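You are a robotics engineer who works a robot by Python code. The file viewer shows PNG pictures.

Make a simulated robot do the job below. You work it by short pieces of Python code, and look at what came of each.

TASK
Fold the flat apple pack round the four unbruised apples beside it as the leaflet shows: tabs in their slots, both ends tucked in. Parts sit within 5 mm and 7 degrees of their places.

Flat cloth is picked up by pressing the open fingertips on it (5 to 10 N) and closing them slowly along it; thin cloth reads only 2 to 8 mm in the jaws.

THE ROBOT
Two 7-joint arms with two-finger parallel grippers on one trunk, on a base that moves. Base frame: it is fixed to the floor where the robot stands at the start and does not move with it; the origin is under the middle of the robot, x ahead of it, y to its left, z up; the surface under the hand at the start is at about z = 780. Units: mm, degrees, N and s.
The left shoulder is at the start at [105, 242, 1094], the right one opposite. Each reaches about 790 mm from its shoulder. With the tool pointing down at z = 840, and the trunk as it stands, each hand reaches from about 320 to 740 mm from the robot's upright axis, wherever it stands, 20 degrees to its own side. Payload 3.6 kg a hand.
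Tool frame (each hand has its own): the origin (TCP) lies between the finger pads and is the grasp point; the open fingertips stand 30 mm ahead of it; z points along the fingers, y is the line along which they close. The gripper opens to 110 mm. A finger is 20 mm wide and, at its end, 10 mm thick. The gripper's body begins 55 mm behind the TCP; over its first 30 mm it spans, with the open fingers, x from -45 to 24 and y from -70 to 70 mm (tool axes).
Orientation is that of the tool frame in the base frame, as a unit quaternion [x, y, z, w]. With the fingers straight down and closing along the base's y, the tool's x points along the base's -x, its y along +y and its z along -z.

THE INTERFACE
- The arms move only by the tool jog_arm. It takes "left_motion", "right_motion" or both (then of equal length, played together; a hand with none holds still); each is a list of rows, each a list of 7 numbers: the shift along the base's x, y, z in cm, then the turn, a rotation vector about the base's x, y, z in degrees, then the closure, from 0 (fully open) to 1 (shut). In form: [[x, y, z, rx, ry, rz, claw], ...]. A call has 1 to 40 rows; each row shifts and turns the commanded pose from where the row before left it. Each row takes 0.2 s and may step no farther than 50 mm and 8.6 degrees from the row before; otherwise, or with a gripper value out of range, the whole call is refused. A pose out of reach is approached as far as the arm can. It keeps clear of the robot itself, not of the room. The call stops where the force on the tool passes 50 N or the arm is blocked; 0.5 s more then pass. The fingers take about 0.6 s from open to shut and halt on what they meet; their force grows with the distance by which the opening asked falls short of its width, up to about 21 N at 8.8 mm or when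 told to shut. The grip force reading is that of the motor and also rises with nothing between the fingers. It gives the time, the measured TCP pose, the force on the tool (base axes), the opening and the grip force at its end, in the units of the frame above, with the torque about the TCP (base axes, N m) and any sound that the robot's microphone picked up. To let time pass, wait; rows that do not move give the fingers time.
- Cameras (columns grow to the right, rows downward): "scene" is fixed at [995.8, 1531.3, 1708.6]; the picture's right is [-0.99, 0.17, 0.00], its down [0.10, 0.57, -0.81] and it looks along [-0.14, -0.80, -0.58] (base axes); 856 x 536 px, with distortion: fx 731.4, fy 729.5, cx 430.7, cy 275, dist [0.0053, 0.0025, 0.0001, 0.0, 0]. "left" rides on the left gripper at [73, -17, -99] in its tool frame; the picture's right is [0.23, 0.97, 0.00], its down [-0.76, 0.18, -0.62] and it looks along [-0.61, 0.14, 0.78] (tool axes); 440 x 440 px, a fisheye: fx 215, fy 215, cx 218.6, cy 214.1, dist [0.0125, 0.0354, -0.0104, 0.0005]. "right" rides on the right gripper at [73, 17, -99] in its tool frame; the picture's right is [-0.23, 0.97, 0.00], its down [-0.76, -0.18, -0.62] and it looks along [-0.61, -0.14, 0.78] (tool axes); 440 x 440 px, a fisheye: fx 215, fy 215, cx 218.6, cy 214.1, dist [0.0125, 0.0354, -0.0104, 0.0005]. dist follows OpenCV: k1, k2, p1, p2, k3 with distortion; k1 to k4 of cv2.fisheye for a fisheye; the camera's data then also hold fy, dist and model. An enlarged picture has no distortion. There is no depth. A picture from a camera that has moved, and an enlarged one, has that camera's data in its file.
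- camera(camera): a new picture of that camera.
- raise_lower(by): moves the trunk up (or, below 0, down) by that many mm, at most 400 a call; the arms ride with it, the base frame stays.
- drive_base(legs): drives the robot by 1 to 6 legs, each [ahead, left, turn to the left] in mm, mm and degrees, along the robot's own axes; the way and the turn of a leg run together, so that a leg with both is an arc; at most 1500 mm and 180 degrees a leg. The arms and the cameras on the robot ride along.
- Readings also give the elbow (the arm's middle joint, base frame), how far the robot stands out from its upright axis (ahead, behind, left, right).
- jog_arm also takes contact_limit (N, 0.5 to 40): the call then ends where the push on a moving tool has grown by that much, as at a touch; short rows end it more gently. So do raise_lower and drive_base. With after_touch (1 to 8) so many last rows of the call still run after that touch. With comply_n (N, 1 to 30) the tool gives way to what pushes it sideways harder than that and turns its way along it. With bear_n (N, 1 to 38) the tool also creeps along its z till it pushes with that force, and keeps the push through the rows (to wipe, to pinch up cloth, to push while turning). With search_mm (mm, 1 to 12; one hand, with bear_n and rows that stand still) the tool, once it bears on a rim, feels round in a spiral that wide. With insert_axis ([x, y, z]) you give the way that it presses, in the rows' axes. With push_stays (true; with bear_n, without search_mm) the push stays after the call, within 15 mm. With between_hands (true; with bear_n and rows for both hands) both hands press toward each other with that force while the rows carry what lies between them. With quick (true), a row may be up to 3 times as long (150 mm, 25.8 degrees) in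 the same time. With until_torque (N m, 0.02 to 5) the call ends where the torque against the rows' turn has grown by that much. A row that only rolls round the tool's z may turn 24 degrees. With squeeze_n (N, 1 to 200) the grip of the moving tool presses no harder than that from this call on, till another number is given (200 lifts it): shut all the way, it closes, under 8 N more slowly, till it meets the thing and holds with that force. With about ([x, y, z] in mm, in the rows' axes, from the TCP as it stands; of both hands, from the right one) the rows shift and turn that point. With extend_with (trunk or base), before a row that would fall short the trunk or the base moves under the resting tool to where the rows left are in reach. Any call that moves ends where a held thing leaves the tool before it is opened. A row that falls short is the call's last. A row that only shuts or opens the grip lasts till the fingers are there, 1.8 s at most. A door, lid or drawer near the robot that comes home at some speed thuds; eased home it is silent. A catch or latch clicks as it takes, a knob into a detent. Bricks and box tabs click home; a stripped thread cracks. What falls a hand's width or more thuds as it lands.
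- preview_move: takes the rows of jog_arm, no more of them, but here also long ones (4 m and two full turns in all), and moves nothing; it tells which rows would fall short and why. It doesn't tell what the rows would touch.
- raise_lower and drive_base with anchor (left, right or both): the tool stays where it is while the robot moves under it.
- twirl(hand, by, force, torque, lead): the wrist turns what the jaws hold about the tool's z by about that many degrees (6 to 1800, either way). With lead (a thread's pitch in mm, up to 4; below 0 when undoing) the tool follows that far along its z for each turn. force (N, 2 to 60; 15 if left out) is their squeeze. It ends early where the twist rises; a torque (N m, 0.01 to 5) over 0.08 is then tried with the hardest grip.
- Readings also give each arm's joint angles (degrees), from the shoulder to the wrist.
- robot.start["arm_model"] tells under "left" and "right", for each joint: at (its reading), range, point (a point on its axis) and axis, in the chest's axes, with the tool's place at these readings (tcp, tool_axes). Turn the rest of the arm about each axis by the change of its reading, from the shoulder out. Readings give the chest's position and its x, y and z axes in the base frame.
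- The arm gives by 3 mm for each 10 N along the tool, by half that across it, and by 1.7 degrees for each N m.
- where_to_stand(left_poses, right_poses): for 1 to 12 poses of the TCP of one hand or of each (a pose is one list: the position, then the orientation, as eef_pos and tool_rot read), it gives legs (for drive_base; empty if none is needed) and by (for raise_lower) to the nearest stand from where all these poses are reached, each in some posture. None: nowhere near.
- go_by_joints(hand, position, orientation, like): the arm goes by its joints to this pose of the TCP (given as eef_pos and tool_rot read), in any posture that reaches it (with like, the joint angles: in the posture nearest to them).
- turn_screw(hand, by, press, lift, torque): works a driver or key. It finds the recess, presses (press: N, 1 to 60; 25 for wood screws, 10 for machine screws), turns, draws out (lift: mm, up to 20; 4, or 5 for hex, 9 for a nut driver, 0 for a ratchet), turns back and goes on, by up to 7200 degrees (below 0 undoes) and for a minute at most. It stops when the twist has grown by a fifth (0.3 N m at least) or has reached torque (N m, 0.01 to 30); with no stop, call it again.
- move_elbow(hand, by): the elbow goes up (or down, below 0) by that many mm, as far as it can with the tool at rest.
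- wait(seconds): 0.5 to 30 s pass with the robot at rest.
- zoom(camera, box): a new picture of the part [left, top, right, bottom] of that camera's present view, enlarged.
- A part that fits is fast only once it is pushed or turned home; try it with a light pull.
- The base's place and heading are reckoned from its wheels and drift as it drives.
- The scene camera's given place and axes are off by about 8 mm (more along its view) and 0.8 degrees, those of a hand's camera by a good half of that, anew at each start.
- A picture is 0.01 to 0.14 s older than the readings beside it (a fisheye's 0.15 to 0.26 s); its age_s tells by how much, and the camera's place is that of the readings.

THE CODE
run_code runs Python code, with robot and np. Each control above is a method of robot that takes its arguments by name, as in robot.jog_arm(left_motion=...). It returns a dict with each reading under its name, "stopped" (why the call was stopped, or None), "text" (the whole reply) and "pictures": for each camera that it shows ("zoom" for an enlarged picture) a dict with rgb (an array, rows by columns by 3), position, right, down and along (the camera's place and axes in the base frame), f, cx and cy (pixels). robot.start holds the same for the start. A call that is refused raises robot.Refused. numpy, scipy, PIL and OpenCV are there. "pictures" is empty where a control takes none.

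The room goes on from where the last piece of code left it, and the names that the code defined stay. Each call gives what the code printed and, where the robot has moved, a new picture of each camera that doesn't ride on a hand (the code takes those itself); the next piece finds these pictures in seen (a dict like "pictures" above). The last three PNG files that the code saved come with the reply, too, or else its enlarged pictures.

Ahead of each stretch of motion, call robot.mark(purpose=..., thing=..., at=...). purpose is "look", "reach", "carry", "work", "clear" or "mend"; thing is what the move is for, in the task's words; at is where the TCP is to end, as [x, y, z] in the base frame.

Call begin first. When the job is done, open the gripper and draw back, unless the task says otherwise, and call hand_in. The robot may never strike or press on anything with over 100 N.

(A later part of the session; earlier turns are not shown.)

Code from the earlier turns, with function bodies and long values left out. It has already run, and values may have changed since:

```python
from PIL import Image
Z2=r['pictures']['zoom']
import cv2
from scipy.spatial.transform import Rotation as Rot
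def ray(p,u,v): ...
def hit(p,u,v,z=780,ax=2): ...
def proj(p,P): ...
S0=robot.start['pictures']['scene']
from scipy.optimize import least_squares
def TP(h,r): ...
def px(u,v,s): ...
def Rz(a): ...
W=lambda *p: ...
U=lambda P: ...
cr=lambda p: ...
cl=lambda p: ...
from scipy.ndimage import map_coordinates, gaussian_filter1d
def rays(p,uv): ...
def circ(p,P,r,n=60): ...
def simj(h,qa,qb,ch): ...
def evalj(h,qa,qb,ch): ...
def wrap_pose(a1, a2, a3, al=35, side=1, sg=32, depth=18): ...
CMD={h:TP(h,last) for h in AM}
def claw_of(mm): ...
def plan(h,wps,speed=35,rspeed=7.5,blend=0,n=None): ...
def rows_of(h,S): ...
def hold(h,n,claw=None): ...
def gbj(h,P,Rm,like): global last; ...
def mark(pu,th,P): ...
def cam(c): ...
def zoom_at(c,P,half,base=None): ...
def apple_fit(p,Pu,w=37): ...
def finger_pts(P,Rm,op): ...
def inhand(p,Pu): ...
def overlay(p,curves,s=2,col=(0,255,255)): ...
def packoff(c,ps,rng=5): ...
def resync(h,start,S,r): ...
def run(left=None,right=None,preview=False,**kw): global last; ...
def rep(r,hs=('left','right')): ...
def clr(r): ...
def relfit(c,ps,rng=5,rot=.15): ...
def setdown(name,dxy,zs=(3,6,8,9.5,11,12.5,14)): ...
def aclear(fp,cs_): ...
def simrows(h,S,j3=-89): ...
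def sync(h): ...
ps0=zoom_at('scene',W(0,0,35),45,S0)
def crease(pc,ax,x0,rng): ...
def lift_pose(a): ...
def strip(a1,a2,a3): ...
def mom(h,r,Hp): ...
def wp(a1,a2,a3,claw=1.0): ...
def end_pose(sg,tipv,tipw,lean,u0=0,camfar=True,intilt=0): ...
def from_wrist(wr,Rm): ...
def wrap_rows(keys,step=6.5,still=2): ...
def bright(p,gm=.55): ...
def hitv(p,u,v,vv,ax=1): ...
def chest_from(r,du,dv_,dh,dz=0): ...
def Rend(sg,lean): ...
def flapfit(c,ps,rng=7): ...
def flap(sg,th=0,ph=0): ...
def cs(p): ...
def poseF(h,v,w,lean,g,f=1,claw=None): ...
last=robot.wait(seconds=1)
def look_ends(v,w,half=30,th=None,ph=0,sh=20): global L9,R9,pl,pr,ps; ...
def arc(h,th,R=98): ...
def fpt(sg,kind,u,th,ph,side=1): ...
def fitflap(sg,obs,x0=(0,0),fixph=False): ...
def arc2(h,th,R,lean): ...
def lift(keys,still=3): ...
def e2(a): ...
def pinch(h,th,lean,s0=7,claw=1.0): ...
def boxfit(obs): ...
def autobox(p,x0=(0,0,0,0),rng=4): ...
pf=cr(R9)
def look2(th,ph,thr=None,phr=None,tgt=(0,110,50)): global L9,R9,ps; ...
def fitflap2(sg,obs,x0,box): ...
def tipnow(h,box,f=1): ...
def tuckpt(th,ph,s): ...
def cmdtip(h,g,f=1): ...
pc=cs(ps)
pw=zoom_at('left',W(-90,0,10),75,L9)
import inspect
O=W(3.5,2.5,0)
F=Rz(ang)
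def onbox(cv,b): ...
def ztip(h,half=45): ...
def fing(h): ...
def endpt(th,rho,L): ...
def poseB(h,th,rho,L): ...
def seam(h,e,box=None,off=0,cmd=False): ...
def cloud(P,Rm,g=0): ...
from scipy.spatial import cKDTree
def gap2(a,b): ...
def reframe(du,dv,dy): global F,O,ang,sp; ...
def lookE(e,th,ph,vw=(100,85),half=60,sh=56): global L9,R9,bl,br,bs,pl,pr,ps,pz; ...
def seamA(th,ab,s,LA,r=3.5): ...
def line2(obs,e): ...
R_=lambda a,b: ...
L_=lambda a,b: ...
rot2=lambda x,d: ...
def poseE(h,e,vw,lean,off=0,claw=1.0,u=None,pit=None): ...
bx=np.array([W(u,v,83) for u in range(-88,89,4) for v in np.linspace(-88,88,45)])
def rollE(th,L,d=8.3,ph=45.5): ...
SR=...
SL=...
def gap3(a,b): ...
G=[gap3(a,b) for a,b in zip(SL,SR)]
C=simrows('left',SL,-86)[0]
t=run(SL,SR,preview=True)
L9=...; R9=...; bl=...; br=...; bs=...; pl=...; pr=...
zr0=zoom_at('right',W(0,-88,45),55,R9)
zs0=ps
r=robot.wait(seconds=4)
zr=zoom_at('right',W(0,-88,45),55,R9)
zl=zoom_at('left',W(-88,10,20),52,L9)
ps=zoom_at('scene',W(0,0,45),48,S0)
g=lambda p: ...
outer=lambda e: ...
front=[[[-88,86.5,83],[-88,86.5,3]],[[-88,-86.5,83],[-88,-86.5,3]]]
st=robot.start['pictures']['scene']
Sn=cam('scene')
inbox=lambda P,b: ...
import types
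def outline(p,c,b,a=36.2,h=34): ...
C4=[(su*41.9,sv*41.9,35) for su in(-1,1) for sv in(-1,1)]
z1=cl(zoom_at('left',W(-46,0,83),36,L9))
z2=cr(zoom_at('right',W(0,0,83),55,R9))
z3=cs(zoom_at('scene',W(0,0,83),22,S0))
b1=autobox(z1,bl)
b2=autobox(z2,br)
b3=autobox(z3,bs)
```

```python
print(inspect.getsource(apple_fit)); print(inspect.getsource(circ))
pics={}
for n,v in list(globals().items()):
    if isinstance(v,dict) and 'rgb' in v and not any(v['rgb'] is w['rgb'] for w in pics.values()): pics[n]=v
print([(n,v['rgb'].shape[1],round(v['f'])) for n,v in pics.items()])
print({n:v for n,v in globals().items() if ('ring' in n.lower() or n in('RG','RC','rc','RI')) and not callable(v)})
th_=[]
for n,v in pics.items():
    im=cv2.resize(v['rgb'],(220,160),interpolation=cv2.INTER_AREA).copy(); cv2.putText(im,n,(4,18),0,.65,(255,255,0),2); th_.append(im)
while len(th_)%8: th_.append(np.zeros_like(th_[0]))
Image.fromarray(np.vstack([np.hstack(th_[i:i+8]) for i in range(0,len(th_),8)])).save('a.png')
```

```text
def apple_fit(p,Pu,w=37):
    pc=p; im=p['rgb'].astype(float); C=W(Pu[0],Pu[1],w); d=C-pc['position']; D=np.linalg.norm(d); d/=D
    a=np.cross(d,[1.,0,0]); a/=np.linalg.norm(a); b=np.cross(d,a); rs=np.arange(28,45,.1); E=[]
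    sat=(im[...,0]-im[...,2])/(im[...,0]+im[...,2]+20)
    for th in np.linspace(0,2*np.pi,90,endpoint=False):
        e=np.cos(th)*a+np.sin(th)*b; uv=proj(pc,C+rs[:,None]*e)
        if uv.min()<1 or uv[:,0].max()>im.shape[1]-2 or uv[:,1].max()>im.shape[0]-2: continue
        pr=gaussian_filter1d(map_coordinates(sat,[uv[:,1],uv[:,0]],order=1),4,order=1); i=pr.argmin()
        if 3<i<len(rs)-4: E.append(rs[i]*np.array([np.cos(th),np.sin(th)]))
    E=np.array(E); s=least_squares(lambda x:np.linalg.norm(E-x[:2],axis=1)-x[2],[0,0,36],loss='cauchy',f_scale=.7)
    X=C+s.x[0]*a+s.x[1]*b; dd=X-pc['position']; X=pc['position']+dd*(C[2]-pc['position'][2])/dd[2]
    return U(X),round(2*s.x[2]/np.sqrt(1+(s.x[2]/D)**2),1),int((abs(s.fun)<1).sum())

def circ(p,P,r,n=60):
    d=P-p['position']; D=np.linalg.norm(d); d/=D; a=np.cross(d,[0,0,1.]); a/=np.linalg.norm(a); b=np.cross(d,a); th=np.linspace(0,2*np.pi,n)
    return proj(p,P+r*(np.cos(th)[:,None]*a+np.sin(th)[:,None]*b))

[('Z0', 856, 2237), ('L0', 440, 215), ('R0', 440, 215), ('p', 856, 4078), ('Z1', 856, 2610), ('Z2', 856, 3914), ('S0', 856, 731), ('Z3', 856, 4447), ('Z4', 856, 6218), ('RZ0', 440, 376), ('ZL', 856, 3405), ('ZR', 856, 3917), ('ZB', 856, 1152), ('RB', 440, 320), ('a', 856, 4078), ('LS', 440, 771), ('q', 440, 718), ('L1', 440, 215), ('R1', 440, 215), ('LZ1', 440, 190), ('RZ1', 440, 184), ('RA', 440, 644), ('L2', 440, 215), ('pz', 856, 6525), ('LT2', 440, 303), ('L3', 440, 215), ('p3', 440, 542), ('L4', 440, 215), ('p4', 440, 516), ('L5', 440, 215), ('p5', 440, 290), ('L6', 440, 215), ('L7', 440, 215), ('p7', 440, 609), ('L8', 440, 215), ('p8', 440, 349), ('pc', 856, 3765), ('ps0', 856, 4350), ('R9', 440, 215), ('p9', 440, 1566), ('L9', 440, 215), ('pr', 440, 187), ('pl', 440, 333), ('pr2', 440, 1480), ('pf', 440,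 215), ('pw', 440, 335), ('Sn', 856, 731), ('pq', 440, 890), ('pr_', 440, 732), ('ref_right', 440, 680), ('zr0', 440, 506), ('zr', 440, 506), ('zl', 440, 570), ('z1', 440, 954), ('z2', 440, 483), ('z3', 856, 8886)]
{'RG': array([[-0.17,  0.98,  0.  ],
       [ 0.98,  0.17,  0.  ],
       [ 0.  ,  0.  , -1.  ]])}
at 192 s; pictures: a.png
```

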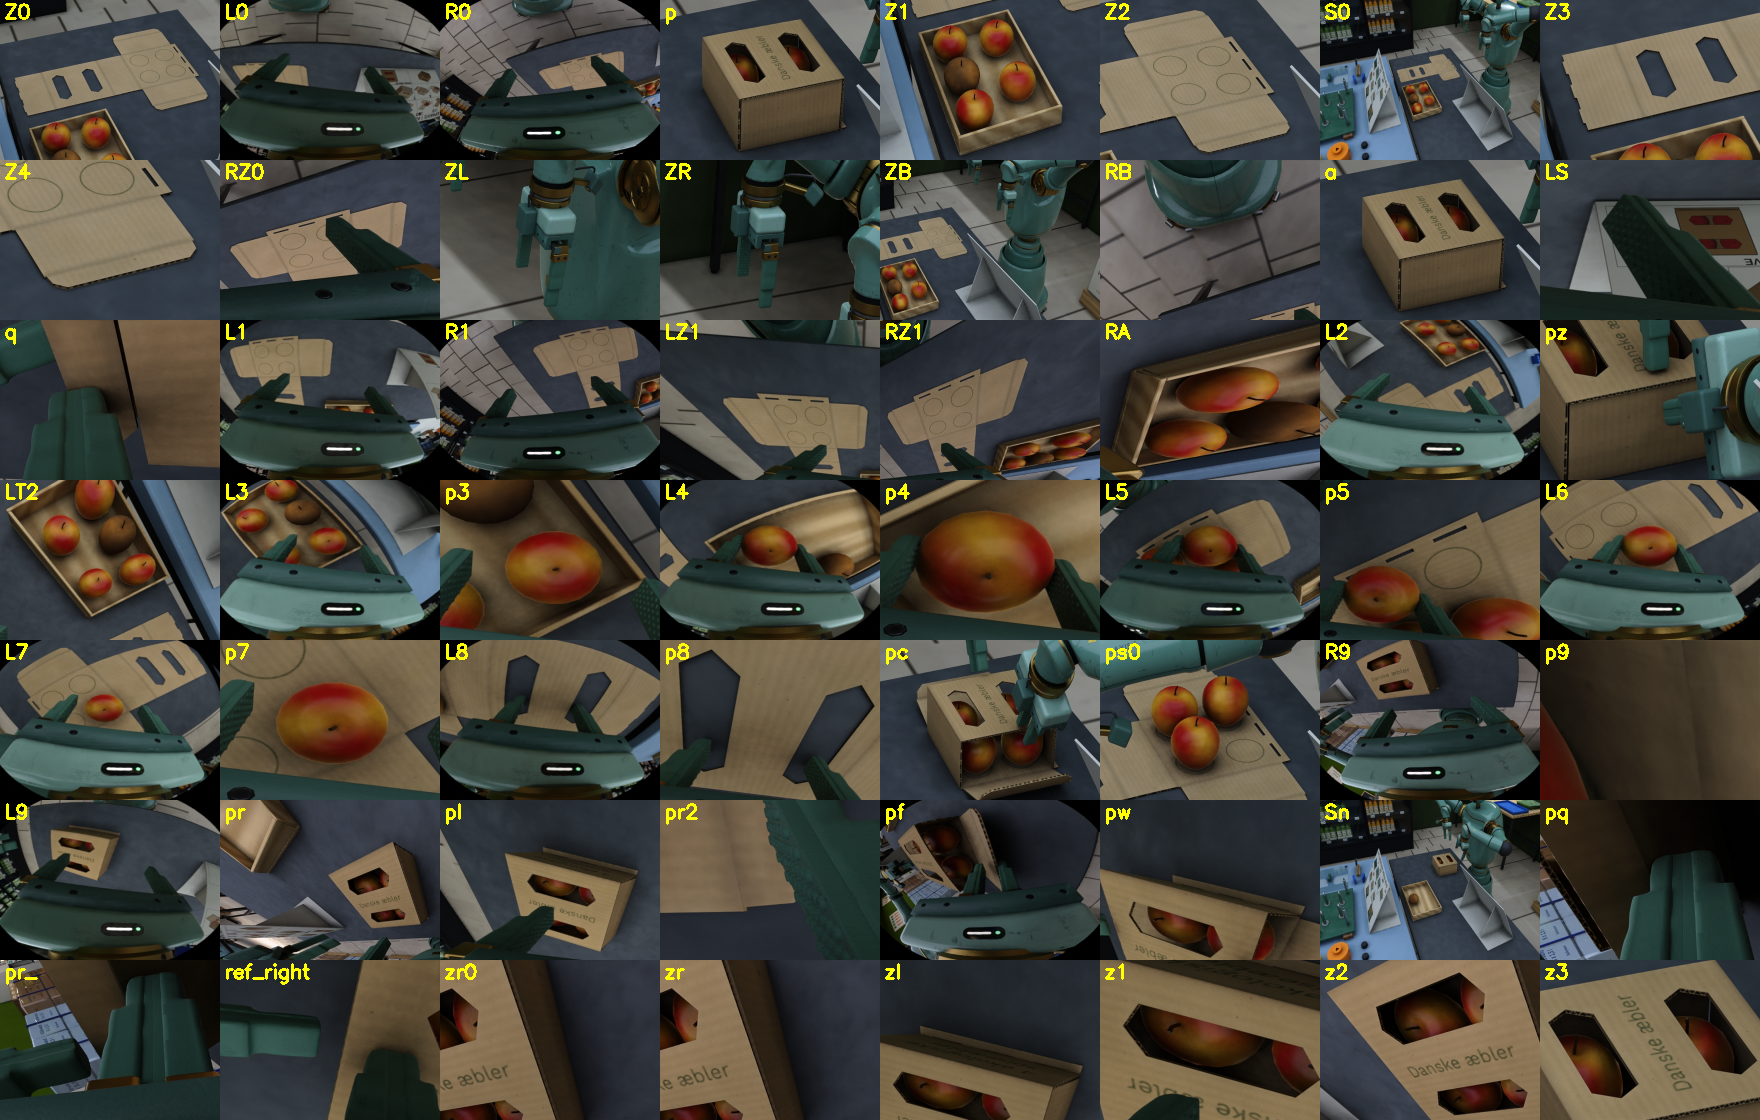

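```python
def ortho(p,w,r=125,s=3.5):
    a=np.arange(-r,r,1/s); Uu,Vv=np.meshgrid(-a,a); P=O+np.stack([Uu.ravel(),Vv.ravel(),np.full(Uu.size,w)],1)@F.T
    uv=proj(p,P).astype(np.float32).reshape(len(a),len(a),2); return cv2.remap(p['rgb'],uv[...,0],uv[...,1],cv2.INTER_CUBIC)
print(Z2['position'],ps0['position'],ps['position'],pc['position'],S0['position'])
Image.fromarray(np.hstack([ortho(cs(Z2),3),ortho(bright(cs(ps),.8),3)])).save('a.png')
Image.fromarray(overlay(bright(ps0,.8),[],2)).save('b.png')
Image.fromarray(overlay(bright(ps,.7),[],2)).save('c.png')
```

```text
[ 995.8 1531.3 1708.6] [ 995.8 1531.3 1708.6] [ 995.8 1531.3 1708.6] [ 996.74 1525.32 1702.34] [ 995.8 1531.3 1708.6]
at 192 s; pictures: a.png, b.png, c.png
```

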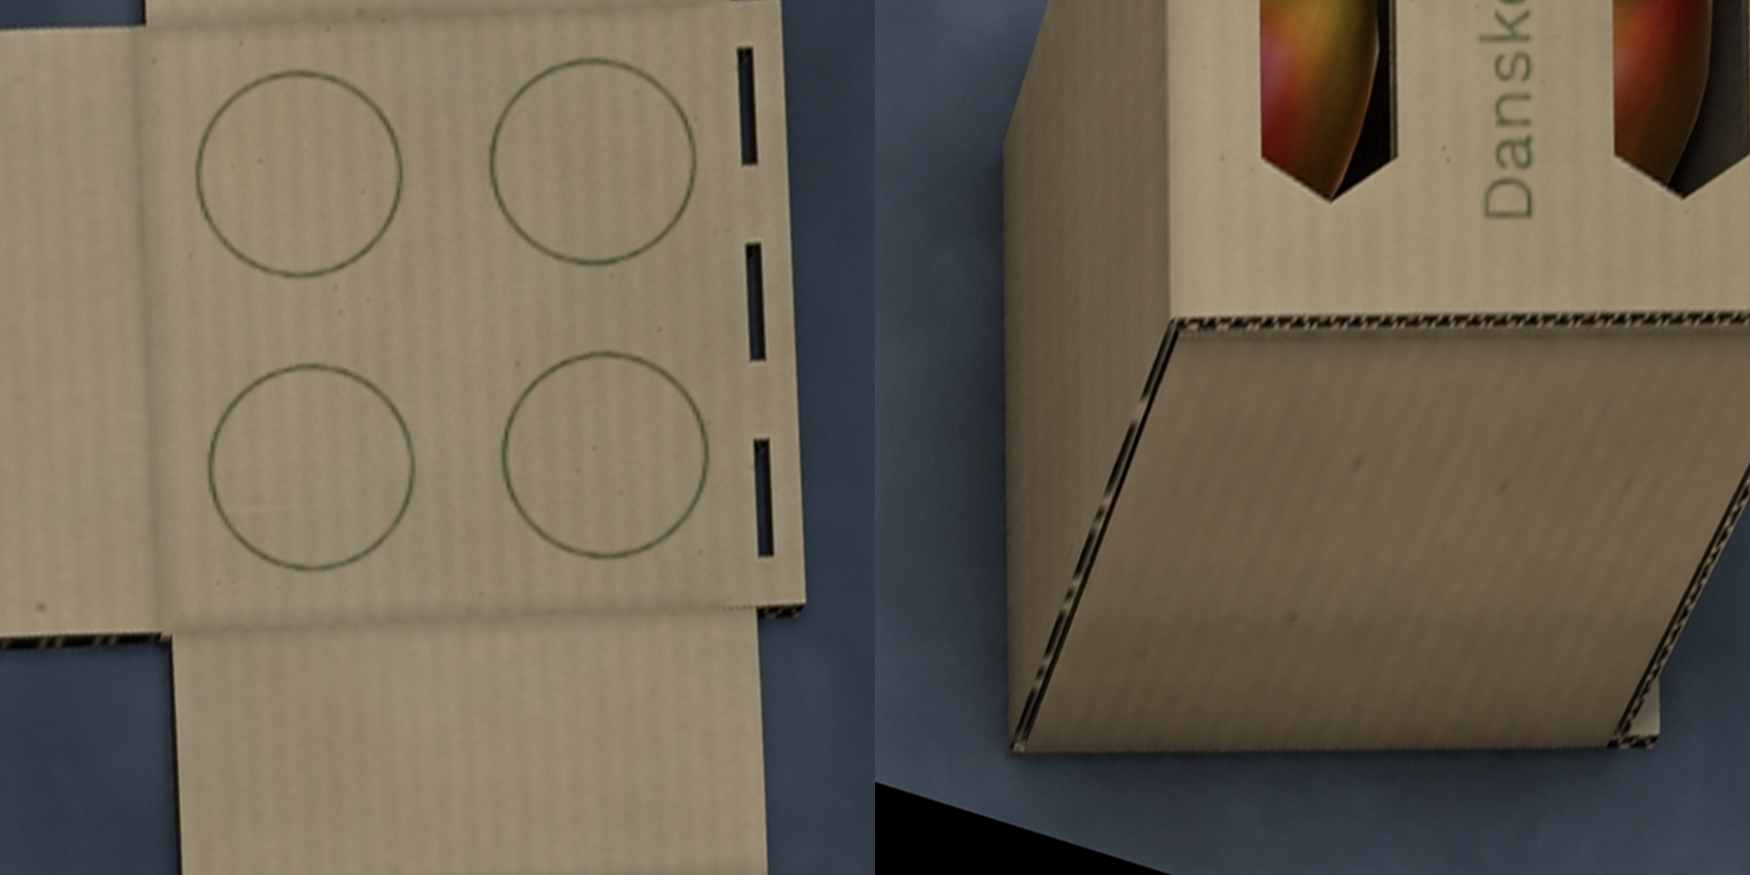

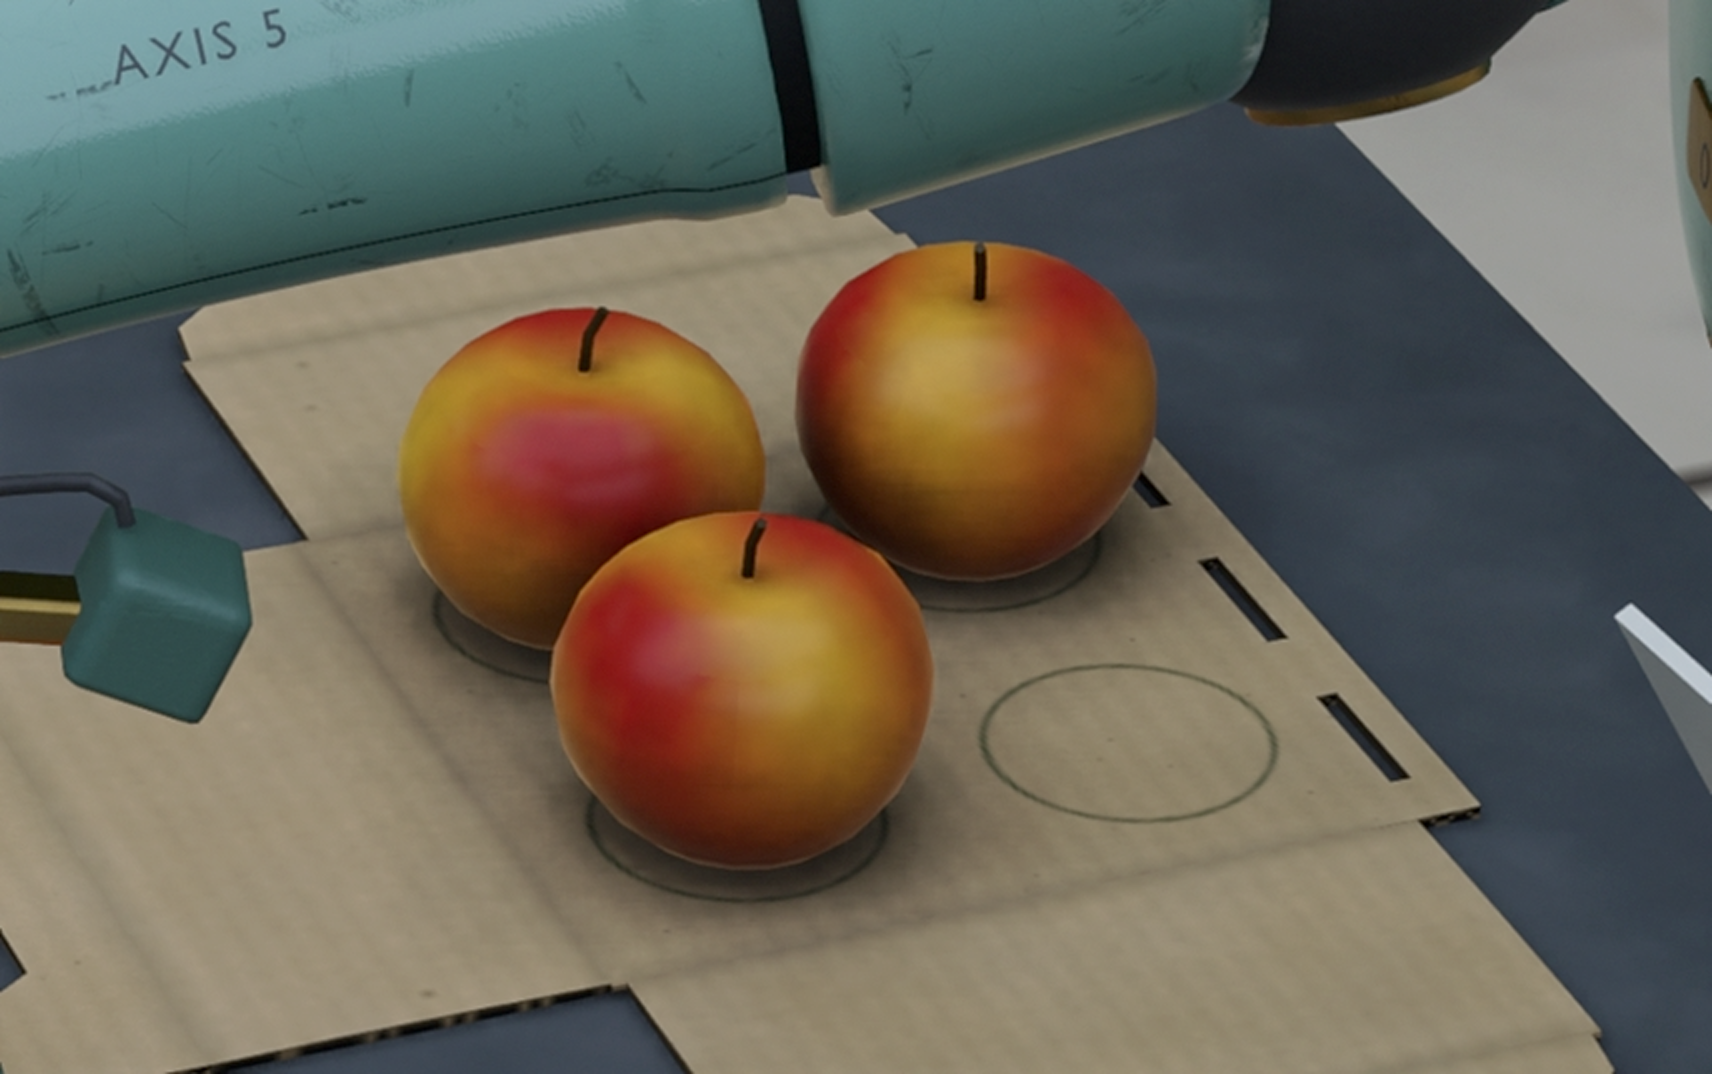

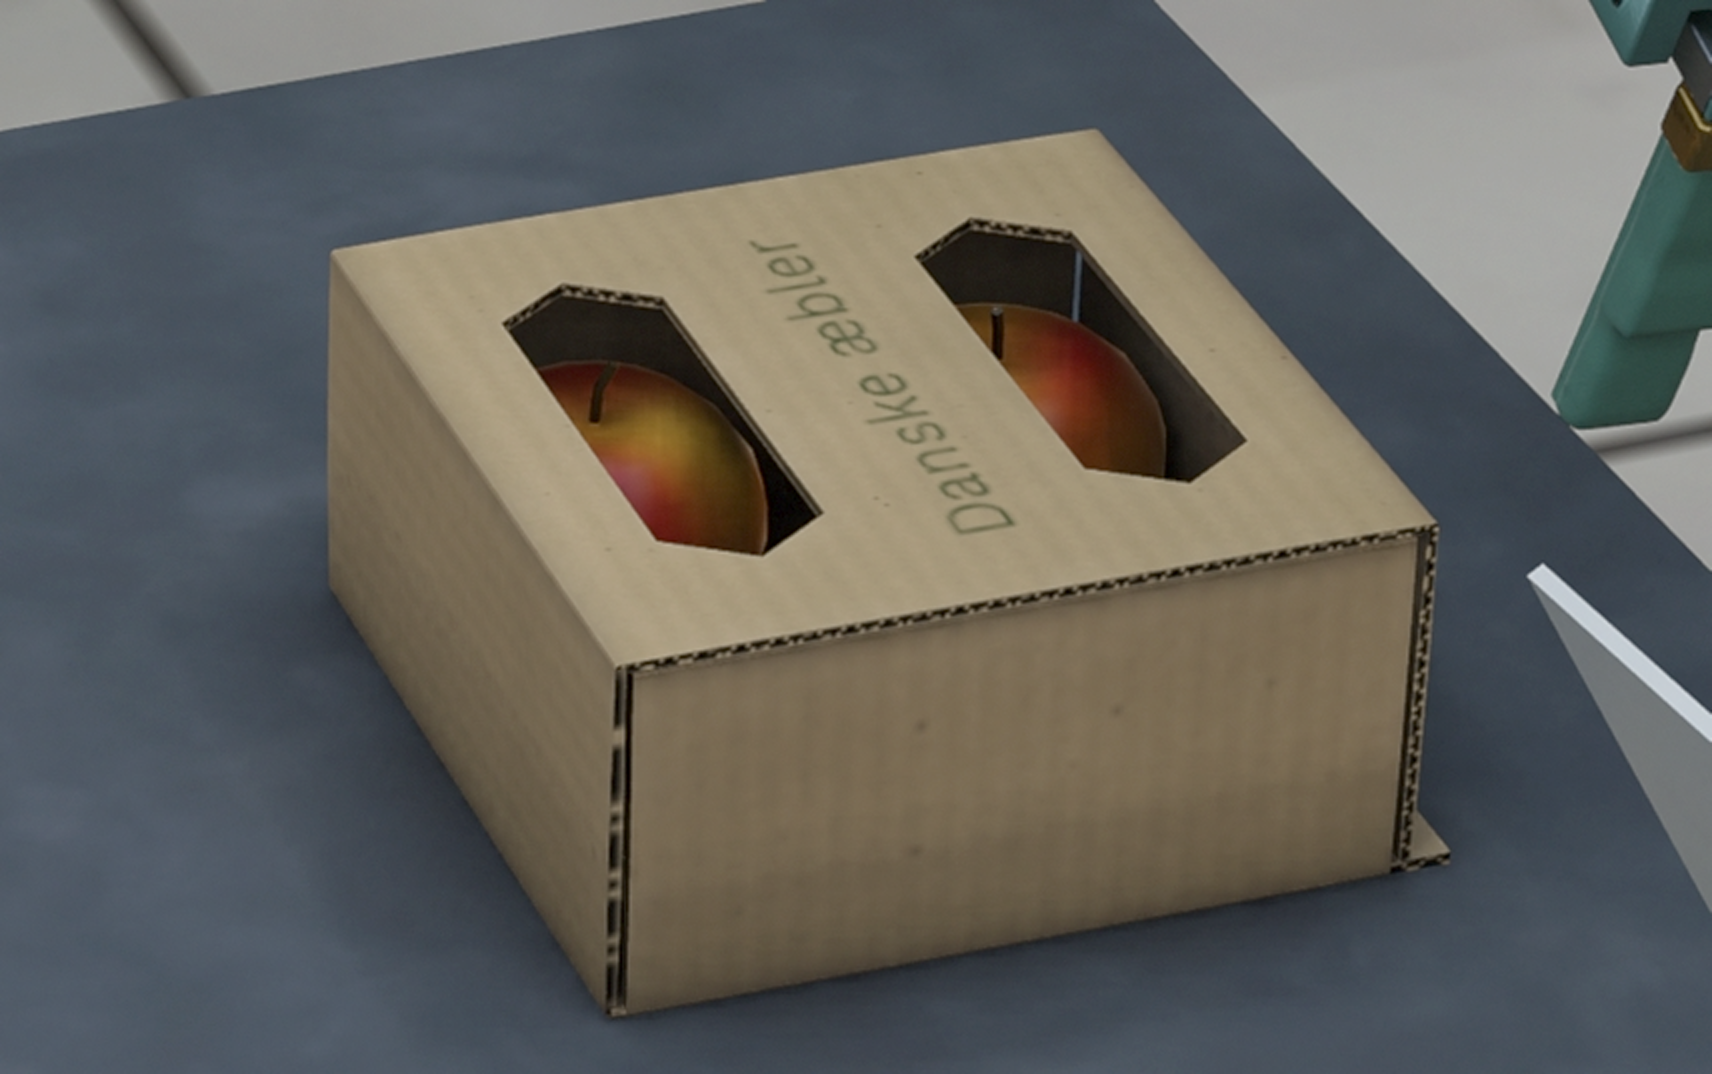

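```python
q0=cs(ps0); Z=O[2]
# base pose in ps0 from flat features
feat=[((1479,805),(-97.3,86.5)),((1419,821),(-83.4,86.5)),((628,984),(83.4,86.5)),((305,539),(83.4,-86.5)),((1128.5,743),(-41.9,41.9))]
X=np.array([U(hit(q0,*px(*a,2),Z+3))[:2] for a,_ in feat]); M=np.array([b for _,b in feat])
s=least_squares(lambda x:(M@Rz(x[2])[:2,:2].T+x[:2]-X).ravel(),[0,-30,0]); b0=np.array([s.x[0],s.x[1],0,s.x[2]]); print('pose then',b0,s.fun)
for nm,c in(('near right',(-41.9,-41.9)),('far right',(41.9,-41.9)),('far left',(41.9,41.9))):
    Pu=Rz(b0[3])@np.array([*c,0])+b0[:3]; r=apple_fit(q0,Pu,36.5); print(nm,Rz(-b0[3])@(r[0]-b0[:3]),r[1:])
for wb in (59,61):
    print('then',[inbox(hit(q0,*px(*a,2),Z+wb),b0) for a in((980,298),(584,370),(748,575))])
# now: stem bases from several views, each with its own fit of the box
def rayb(p,uv,b): return Rz(-b[3])@(U(p['position'])-b[:3]),Rz(-b[3])@(F.T@ray(p,*uv))
def trib(obs):
    A=np.zeros((3,3));B=np.zeros(3)
    for o,d in obs: M=np.eye(3)-np.outer(d,d); A+=M; B+=M@o
    X=np.linalg.solve(A,B); return X,[round(float(np.linalg.norm(np.cross(d,X-o))),2) for o,d in obs]
zrc=cr(zr); b4=autobox(zrc,br)
print('near right base',trib([rayb(z1,L_(319,356),b1),rayb(z3,px(975,421,1.7),b3),rayb(zrc,R_(1197,834),b4)]))
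print('near right tip',trib([rayb(z1,L_(275,396),b1),rayb(z3,px(973,331,1.7),b3),rayb(zrc,R_(1166,838),b4)]))
print('far right base',inbox(hit(z3,*px(227,537,1.7),Z+59.5+b3[2]),b3),'far left',inbox(hit(z2,*R_(1277,373),Z+59.5+b2[2]),b2),'near left',inbox(hit(z2,*R_(1443,756),Z+59.5+b2[2]),b2))
Image.fromarray(overlay(bright(pc,.7),[],1.8)).save('a.png')
Image.fromarray(np.hstack([overlay(bright(pf,.7),[],2),overlay(bright(pw,.7),[],2)])).save('b.png')
```

```text
pose then [ -3.63 -34.38   0.     2.61] [-0.04  0.43  0.24 -0.77 -0.19 -0.96 -0.35  1.16  0.33  0.14]
near right [-42.7  -38.68  36.5 ] (np.float64(70.9), 58)
far right [ 43.76 -36.68  36.5 ] (np.float64(71.5), 58)
far left [42.53 43.37 36.5 ] (np.float64(72.1), 62)
then [array([-44.35, -41.94,  59.  ]), array([ 41.76, -42.2 ,  59.  ]), array([41.75, 41.7 , 59.  ])]
then [array([-42.79, -38.71,  61.  ]), array([ 43.12, -38.96,  61.  ]), array([43.11, 44.74, 61.  ])]
box [-2.12 -0.24 -2.48  0.43] 30 30
near right base (array([-47.52, -41.11,  58.17]), [0.33, 0.64, 0.53])
near right tip (array([-45.15, -39.35,  70.75]), [0.06, 0.11, 0.16])
far right base [ 44.62 -40.29  59.5 ] far left [41.86 37.42 59.5 ] near left [-44.86  42.86  59.5 ]
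at 192 s; pictures: a.png, b.png
```

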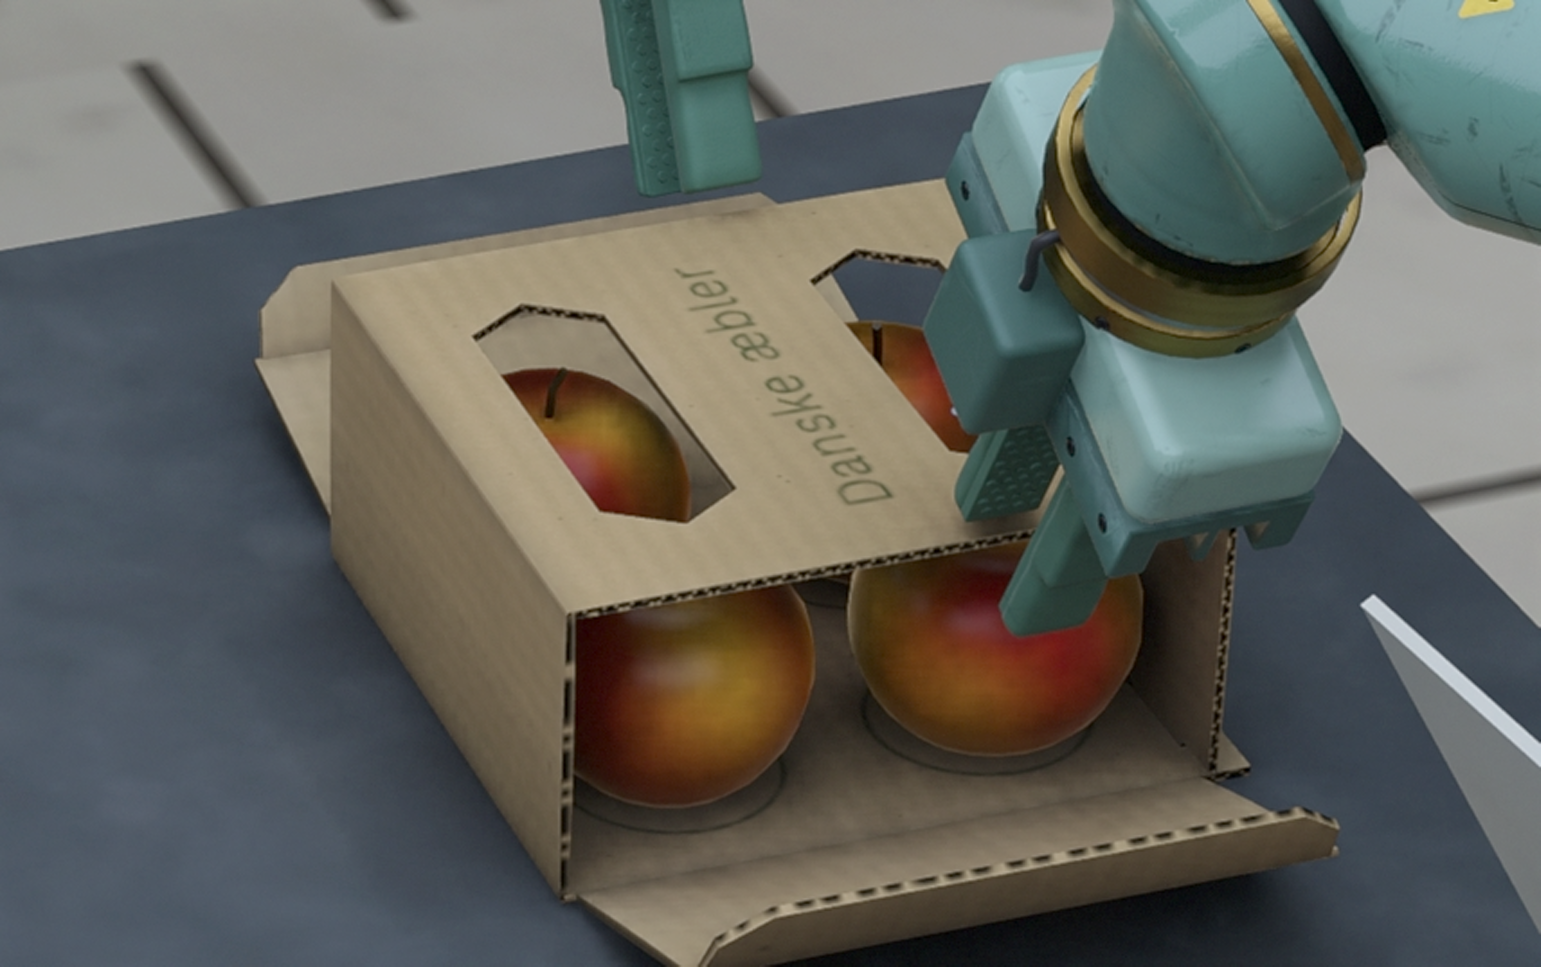

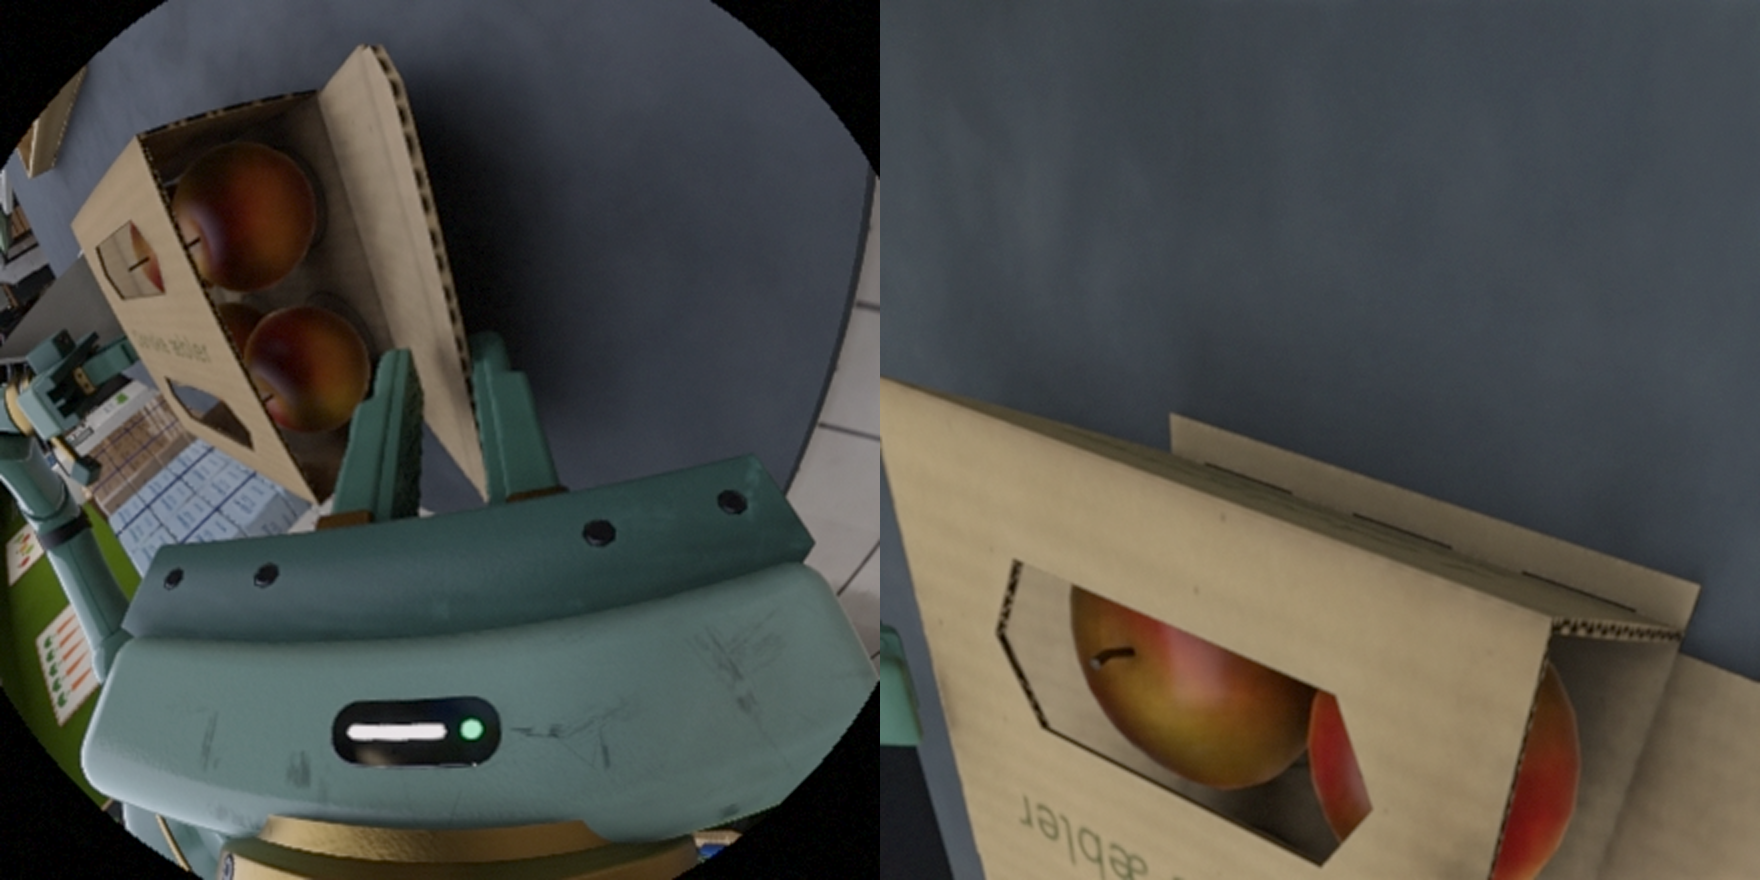

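```python
def support(p,base,side_ok):
    im=p['rgb'].astype(float); sat=(im[...,0]-im[...,2])/(im[...,0]+im[...,2]+20)
    C=base.copy(); C[2]=Z+35; d=C-p['position']; d/=np.linalg.norm(d); a=np.cross(d,[0,0,1.]); a/=np.linalg.norm(a); b=np.cross(a,d); rs=np.arange(29,42,.05); E=[]
    for t in np.radians(np.arange(0,360,2)):
        e=np.cos(t)*a+np.sin(t)*b; uv=proj(p,C+rs[:,None]*e); g_=gaussian_filter1d(map_coordinates(sat,[uv[:,1],uv[:,0]],order=1),5,order=1); E.append(rs[g_.argmin()])
    from scipy.ndimage import median_filter
    E=median_filter(np.array(E),5,mode='wrap'); t=np.radians(np.arange(0,360,2)); XY=np.stack([E*np.cos(t),E*np.sin(t)],1); out={}
    for be in(-55,-45,-30,-15,0,15,25,35,45,55):
        y=np.sin(np.radians(be))/b[2]; x=np.sqrt(max(0,1-y*y)); out[be]=[round(float((XY@[s*x,y]).max()),1) for s in(1,-1)]
    return out
for a in((980,298),(748,575)): print(support(q0,hit(q0,*px(*a,2),Z+58.5),0))
PIT={'left':0,'right':0}
def poseN(u,v,w,pit=0,claw=1.0,box=None):
    X=Rz(box[3])@np.array([u,v,w],float)+box[:3]; Rm=Rz(box[3])@Rot.from_rotvec(F[:,1]*np.radians(pit)).as_matrix()@Rend(-1,0)
    return W(X)-30*Rm[:,2],Rm,claw
bN=np.array([-1.3,-.6,-.3,.55]); print(F.T@poseN(0,0,0,6,1,bN)[1])
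SR=plan('right',[poseN(-54,-25,125,3,.9,bN),poseN(-47,0,93,5,1,bN)],speed=[28,16],blend=.6)
print([gap3((*CMD['left'],0),b) for b in SR]); t=run(right=SR,preview=True)
```

```text
{-55: [36.0, 36.4], -45: [36.8, 36.5], -30: [37.0, 36.1], -15: [36.7, 36.3], 0: [36.9, 36.2], 15: [36.9, 36.2], 25: [36.5, 35.8], 35: [35.1, 35.1], 45: [34.1, 33.9], 55: [32.9, 32.9]}
{-55: [36.2, 36.0], -45: [37.4, 36.5], -30: [37.0, 36.0], -15: [36.2, 36.8], 0: [36.4, 38.1], 15: [36.6, 37.3], 25: [36.8, 36.7], 35: [36.3, 35.2], 45: [35.6, 34.0], 55: [33.7, 33.5]}
[[ 0.99  0.01 -0.1 ]
 [ 0.01 -1.   -0.  ]
 [-0.1   0.   -0.99]]
[(118, 107, 97), (106, 107, 79), (89, 107, 63), (59, 107, 51), (32, 107, 40), (20, 107, 27), (10, 107, 15), (5, 107, 9)]
8 rows: every row is in reach
at 192 s; pictures: scene
```

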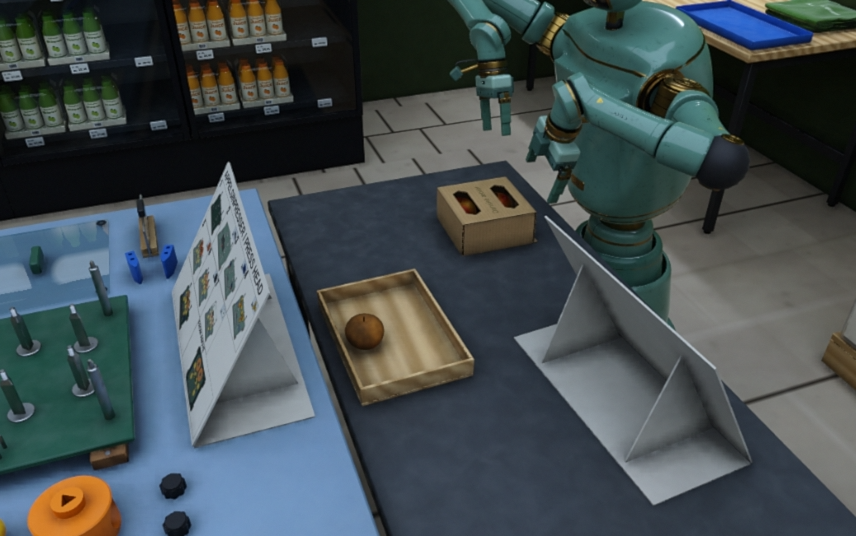

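```python
def poseN(u,v,w,pit=0,claw=1.0,L=17):
    """right hand; (u,v,w) is the middle of its lowest (-v) tip edge, in the box's own frame"""
    X=Rz(bN[3])@np.array([u,v,w],float)+bN[:3]; Rm=Rz(bN[3])@Rot.from_rotvec(F[:,1]*np.radians(pit)).as_matrix()@Rend(-1,L)
    return W(X)-30*Rm[:,2]-10*Rm[:,1],Rm,claw
def edgeN(b=None):
    b=bN if b is None else b; P,Rm=TP('right',last); return inbox(P+Rm@[0,10,30],b)
SR=plan('right',[poseN(-53,-32,125,3,.9),poseN(-49,-9,92,5)],speed=[28,16],blend=.6)
G=[gap3((*CMD['left'],0),b) for b in SR+[poseN(-52,-7,53,5),poseN(-40,-7,53,-5),poseN(-43,-9,92,-5)]]; print(G); t=run(right=SR,preview=True)
if 'every row' in t and min(g[0] for g in G)>20:
    mark('mend','near right apple in the pack',SR[-1][0]); run(right=SR+[SR[-1]]*2)
    R9=cam('right'); L9=cam('left'); y0=cr(zoom_at('right',W(0,0,70),105,R9)); br=autobox(cr(R9),br); by=autobox(y0,br); print(edgeN(),edgeN(br),edgeN(by))
    y1=cl(zoom_at('left',W(-46,0,83),42,L9)); b1=autobox(y1,b1)
    Image.fromarray(np.hstack([overlay(bright(y1,.6),[],2),overlay(bright(y0,.6),[],2)])).save('b.png')
    Image.fromarray(overlay(bright(cr(R9),.6),[outline(cr(R9),(*c[:2],34.5),br,36.6,33) for c in C4],3)).save('c.png')
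    y3=cs(zoom_at('scene',W(0,0,83),22,S0)); Image.fromarray(overlay(bright(y3,.6),[],1.7)).save('a.png')
```

```text
[(118, 107, 97), (108, 107, 78), (98, 107, 59), (79, 107, 47), (59, 107, 37), (46, 107, 25), (37, 107, 13), (33, 107, 8), (43, 107, 0), (44, 107, 0), (35, 107, 8)]
8 rows: every row is in reach
t 194.0 stopped None chest [261.9, -36.0, 1099.4] []
  right uvw [-46.44  -9.65 121.44] err [ 1.03 -0.4  -1.75] [0.2  0.07 0.07] F [ 0.25  0.37 -0.4 ] M [-0. -2. -1.] open 0.0 16.6 
    q [ 121.    8. -110.  106.  123.  -60.  -69.] el [ -23. -338.  400.]
box [ 0.21 -0.84 -0.77  0.59] 83 72
box [-0.08 -0.87 -0.65  0.52] 60 60
[-48.01  -9.31  90.25] [-49.53  -9.02  90.72] [-49.22  -9.05  90.59]
box [ 2.76 -1.78 -1.    0.54] 35 35
at 194 s; pictures: scene, b.png, c.png, a.png
```

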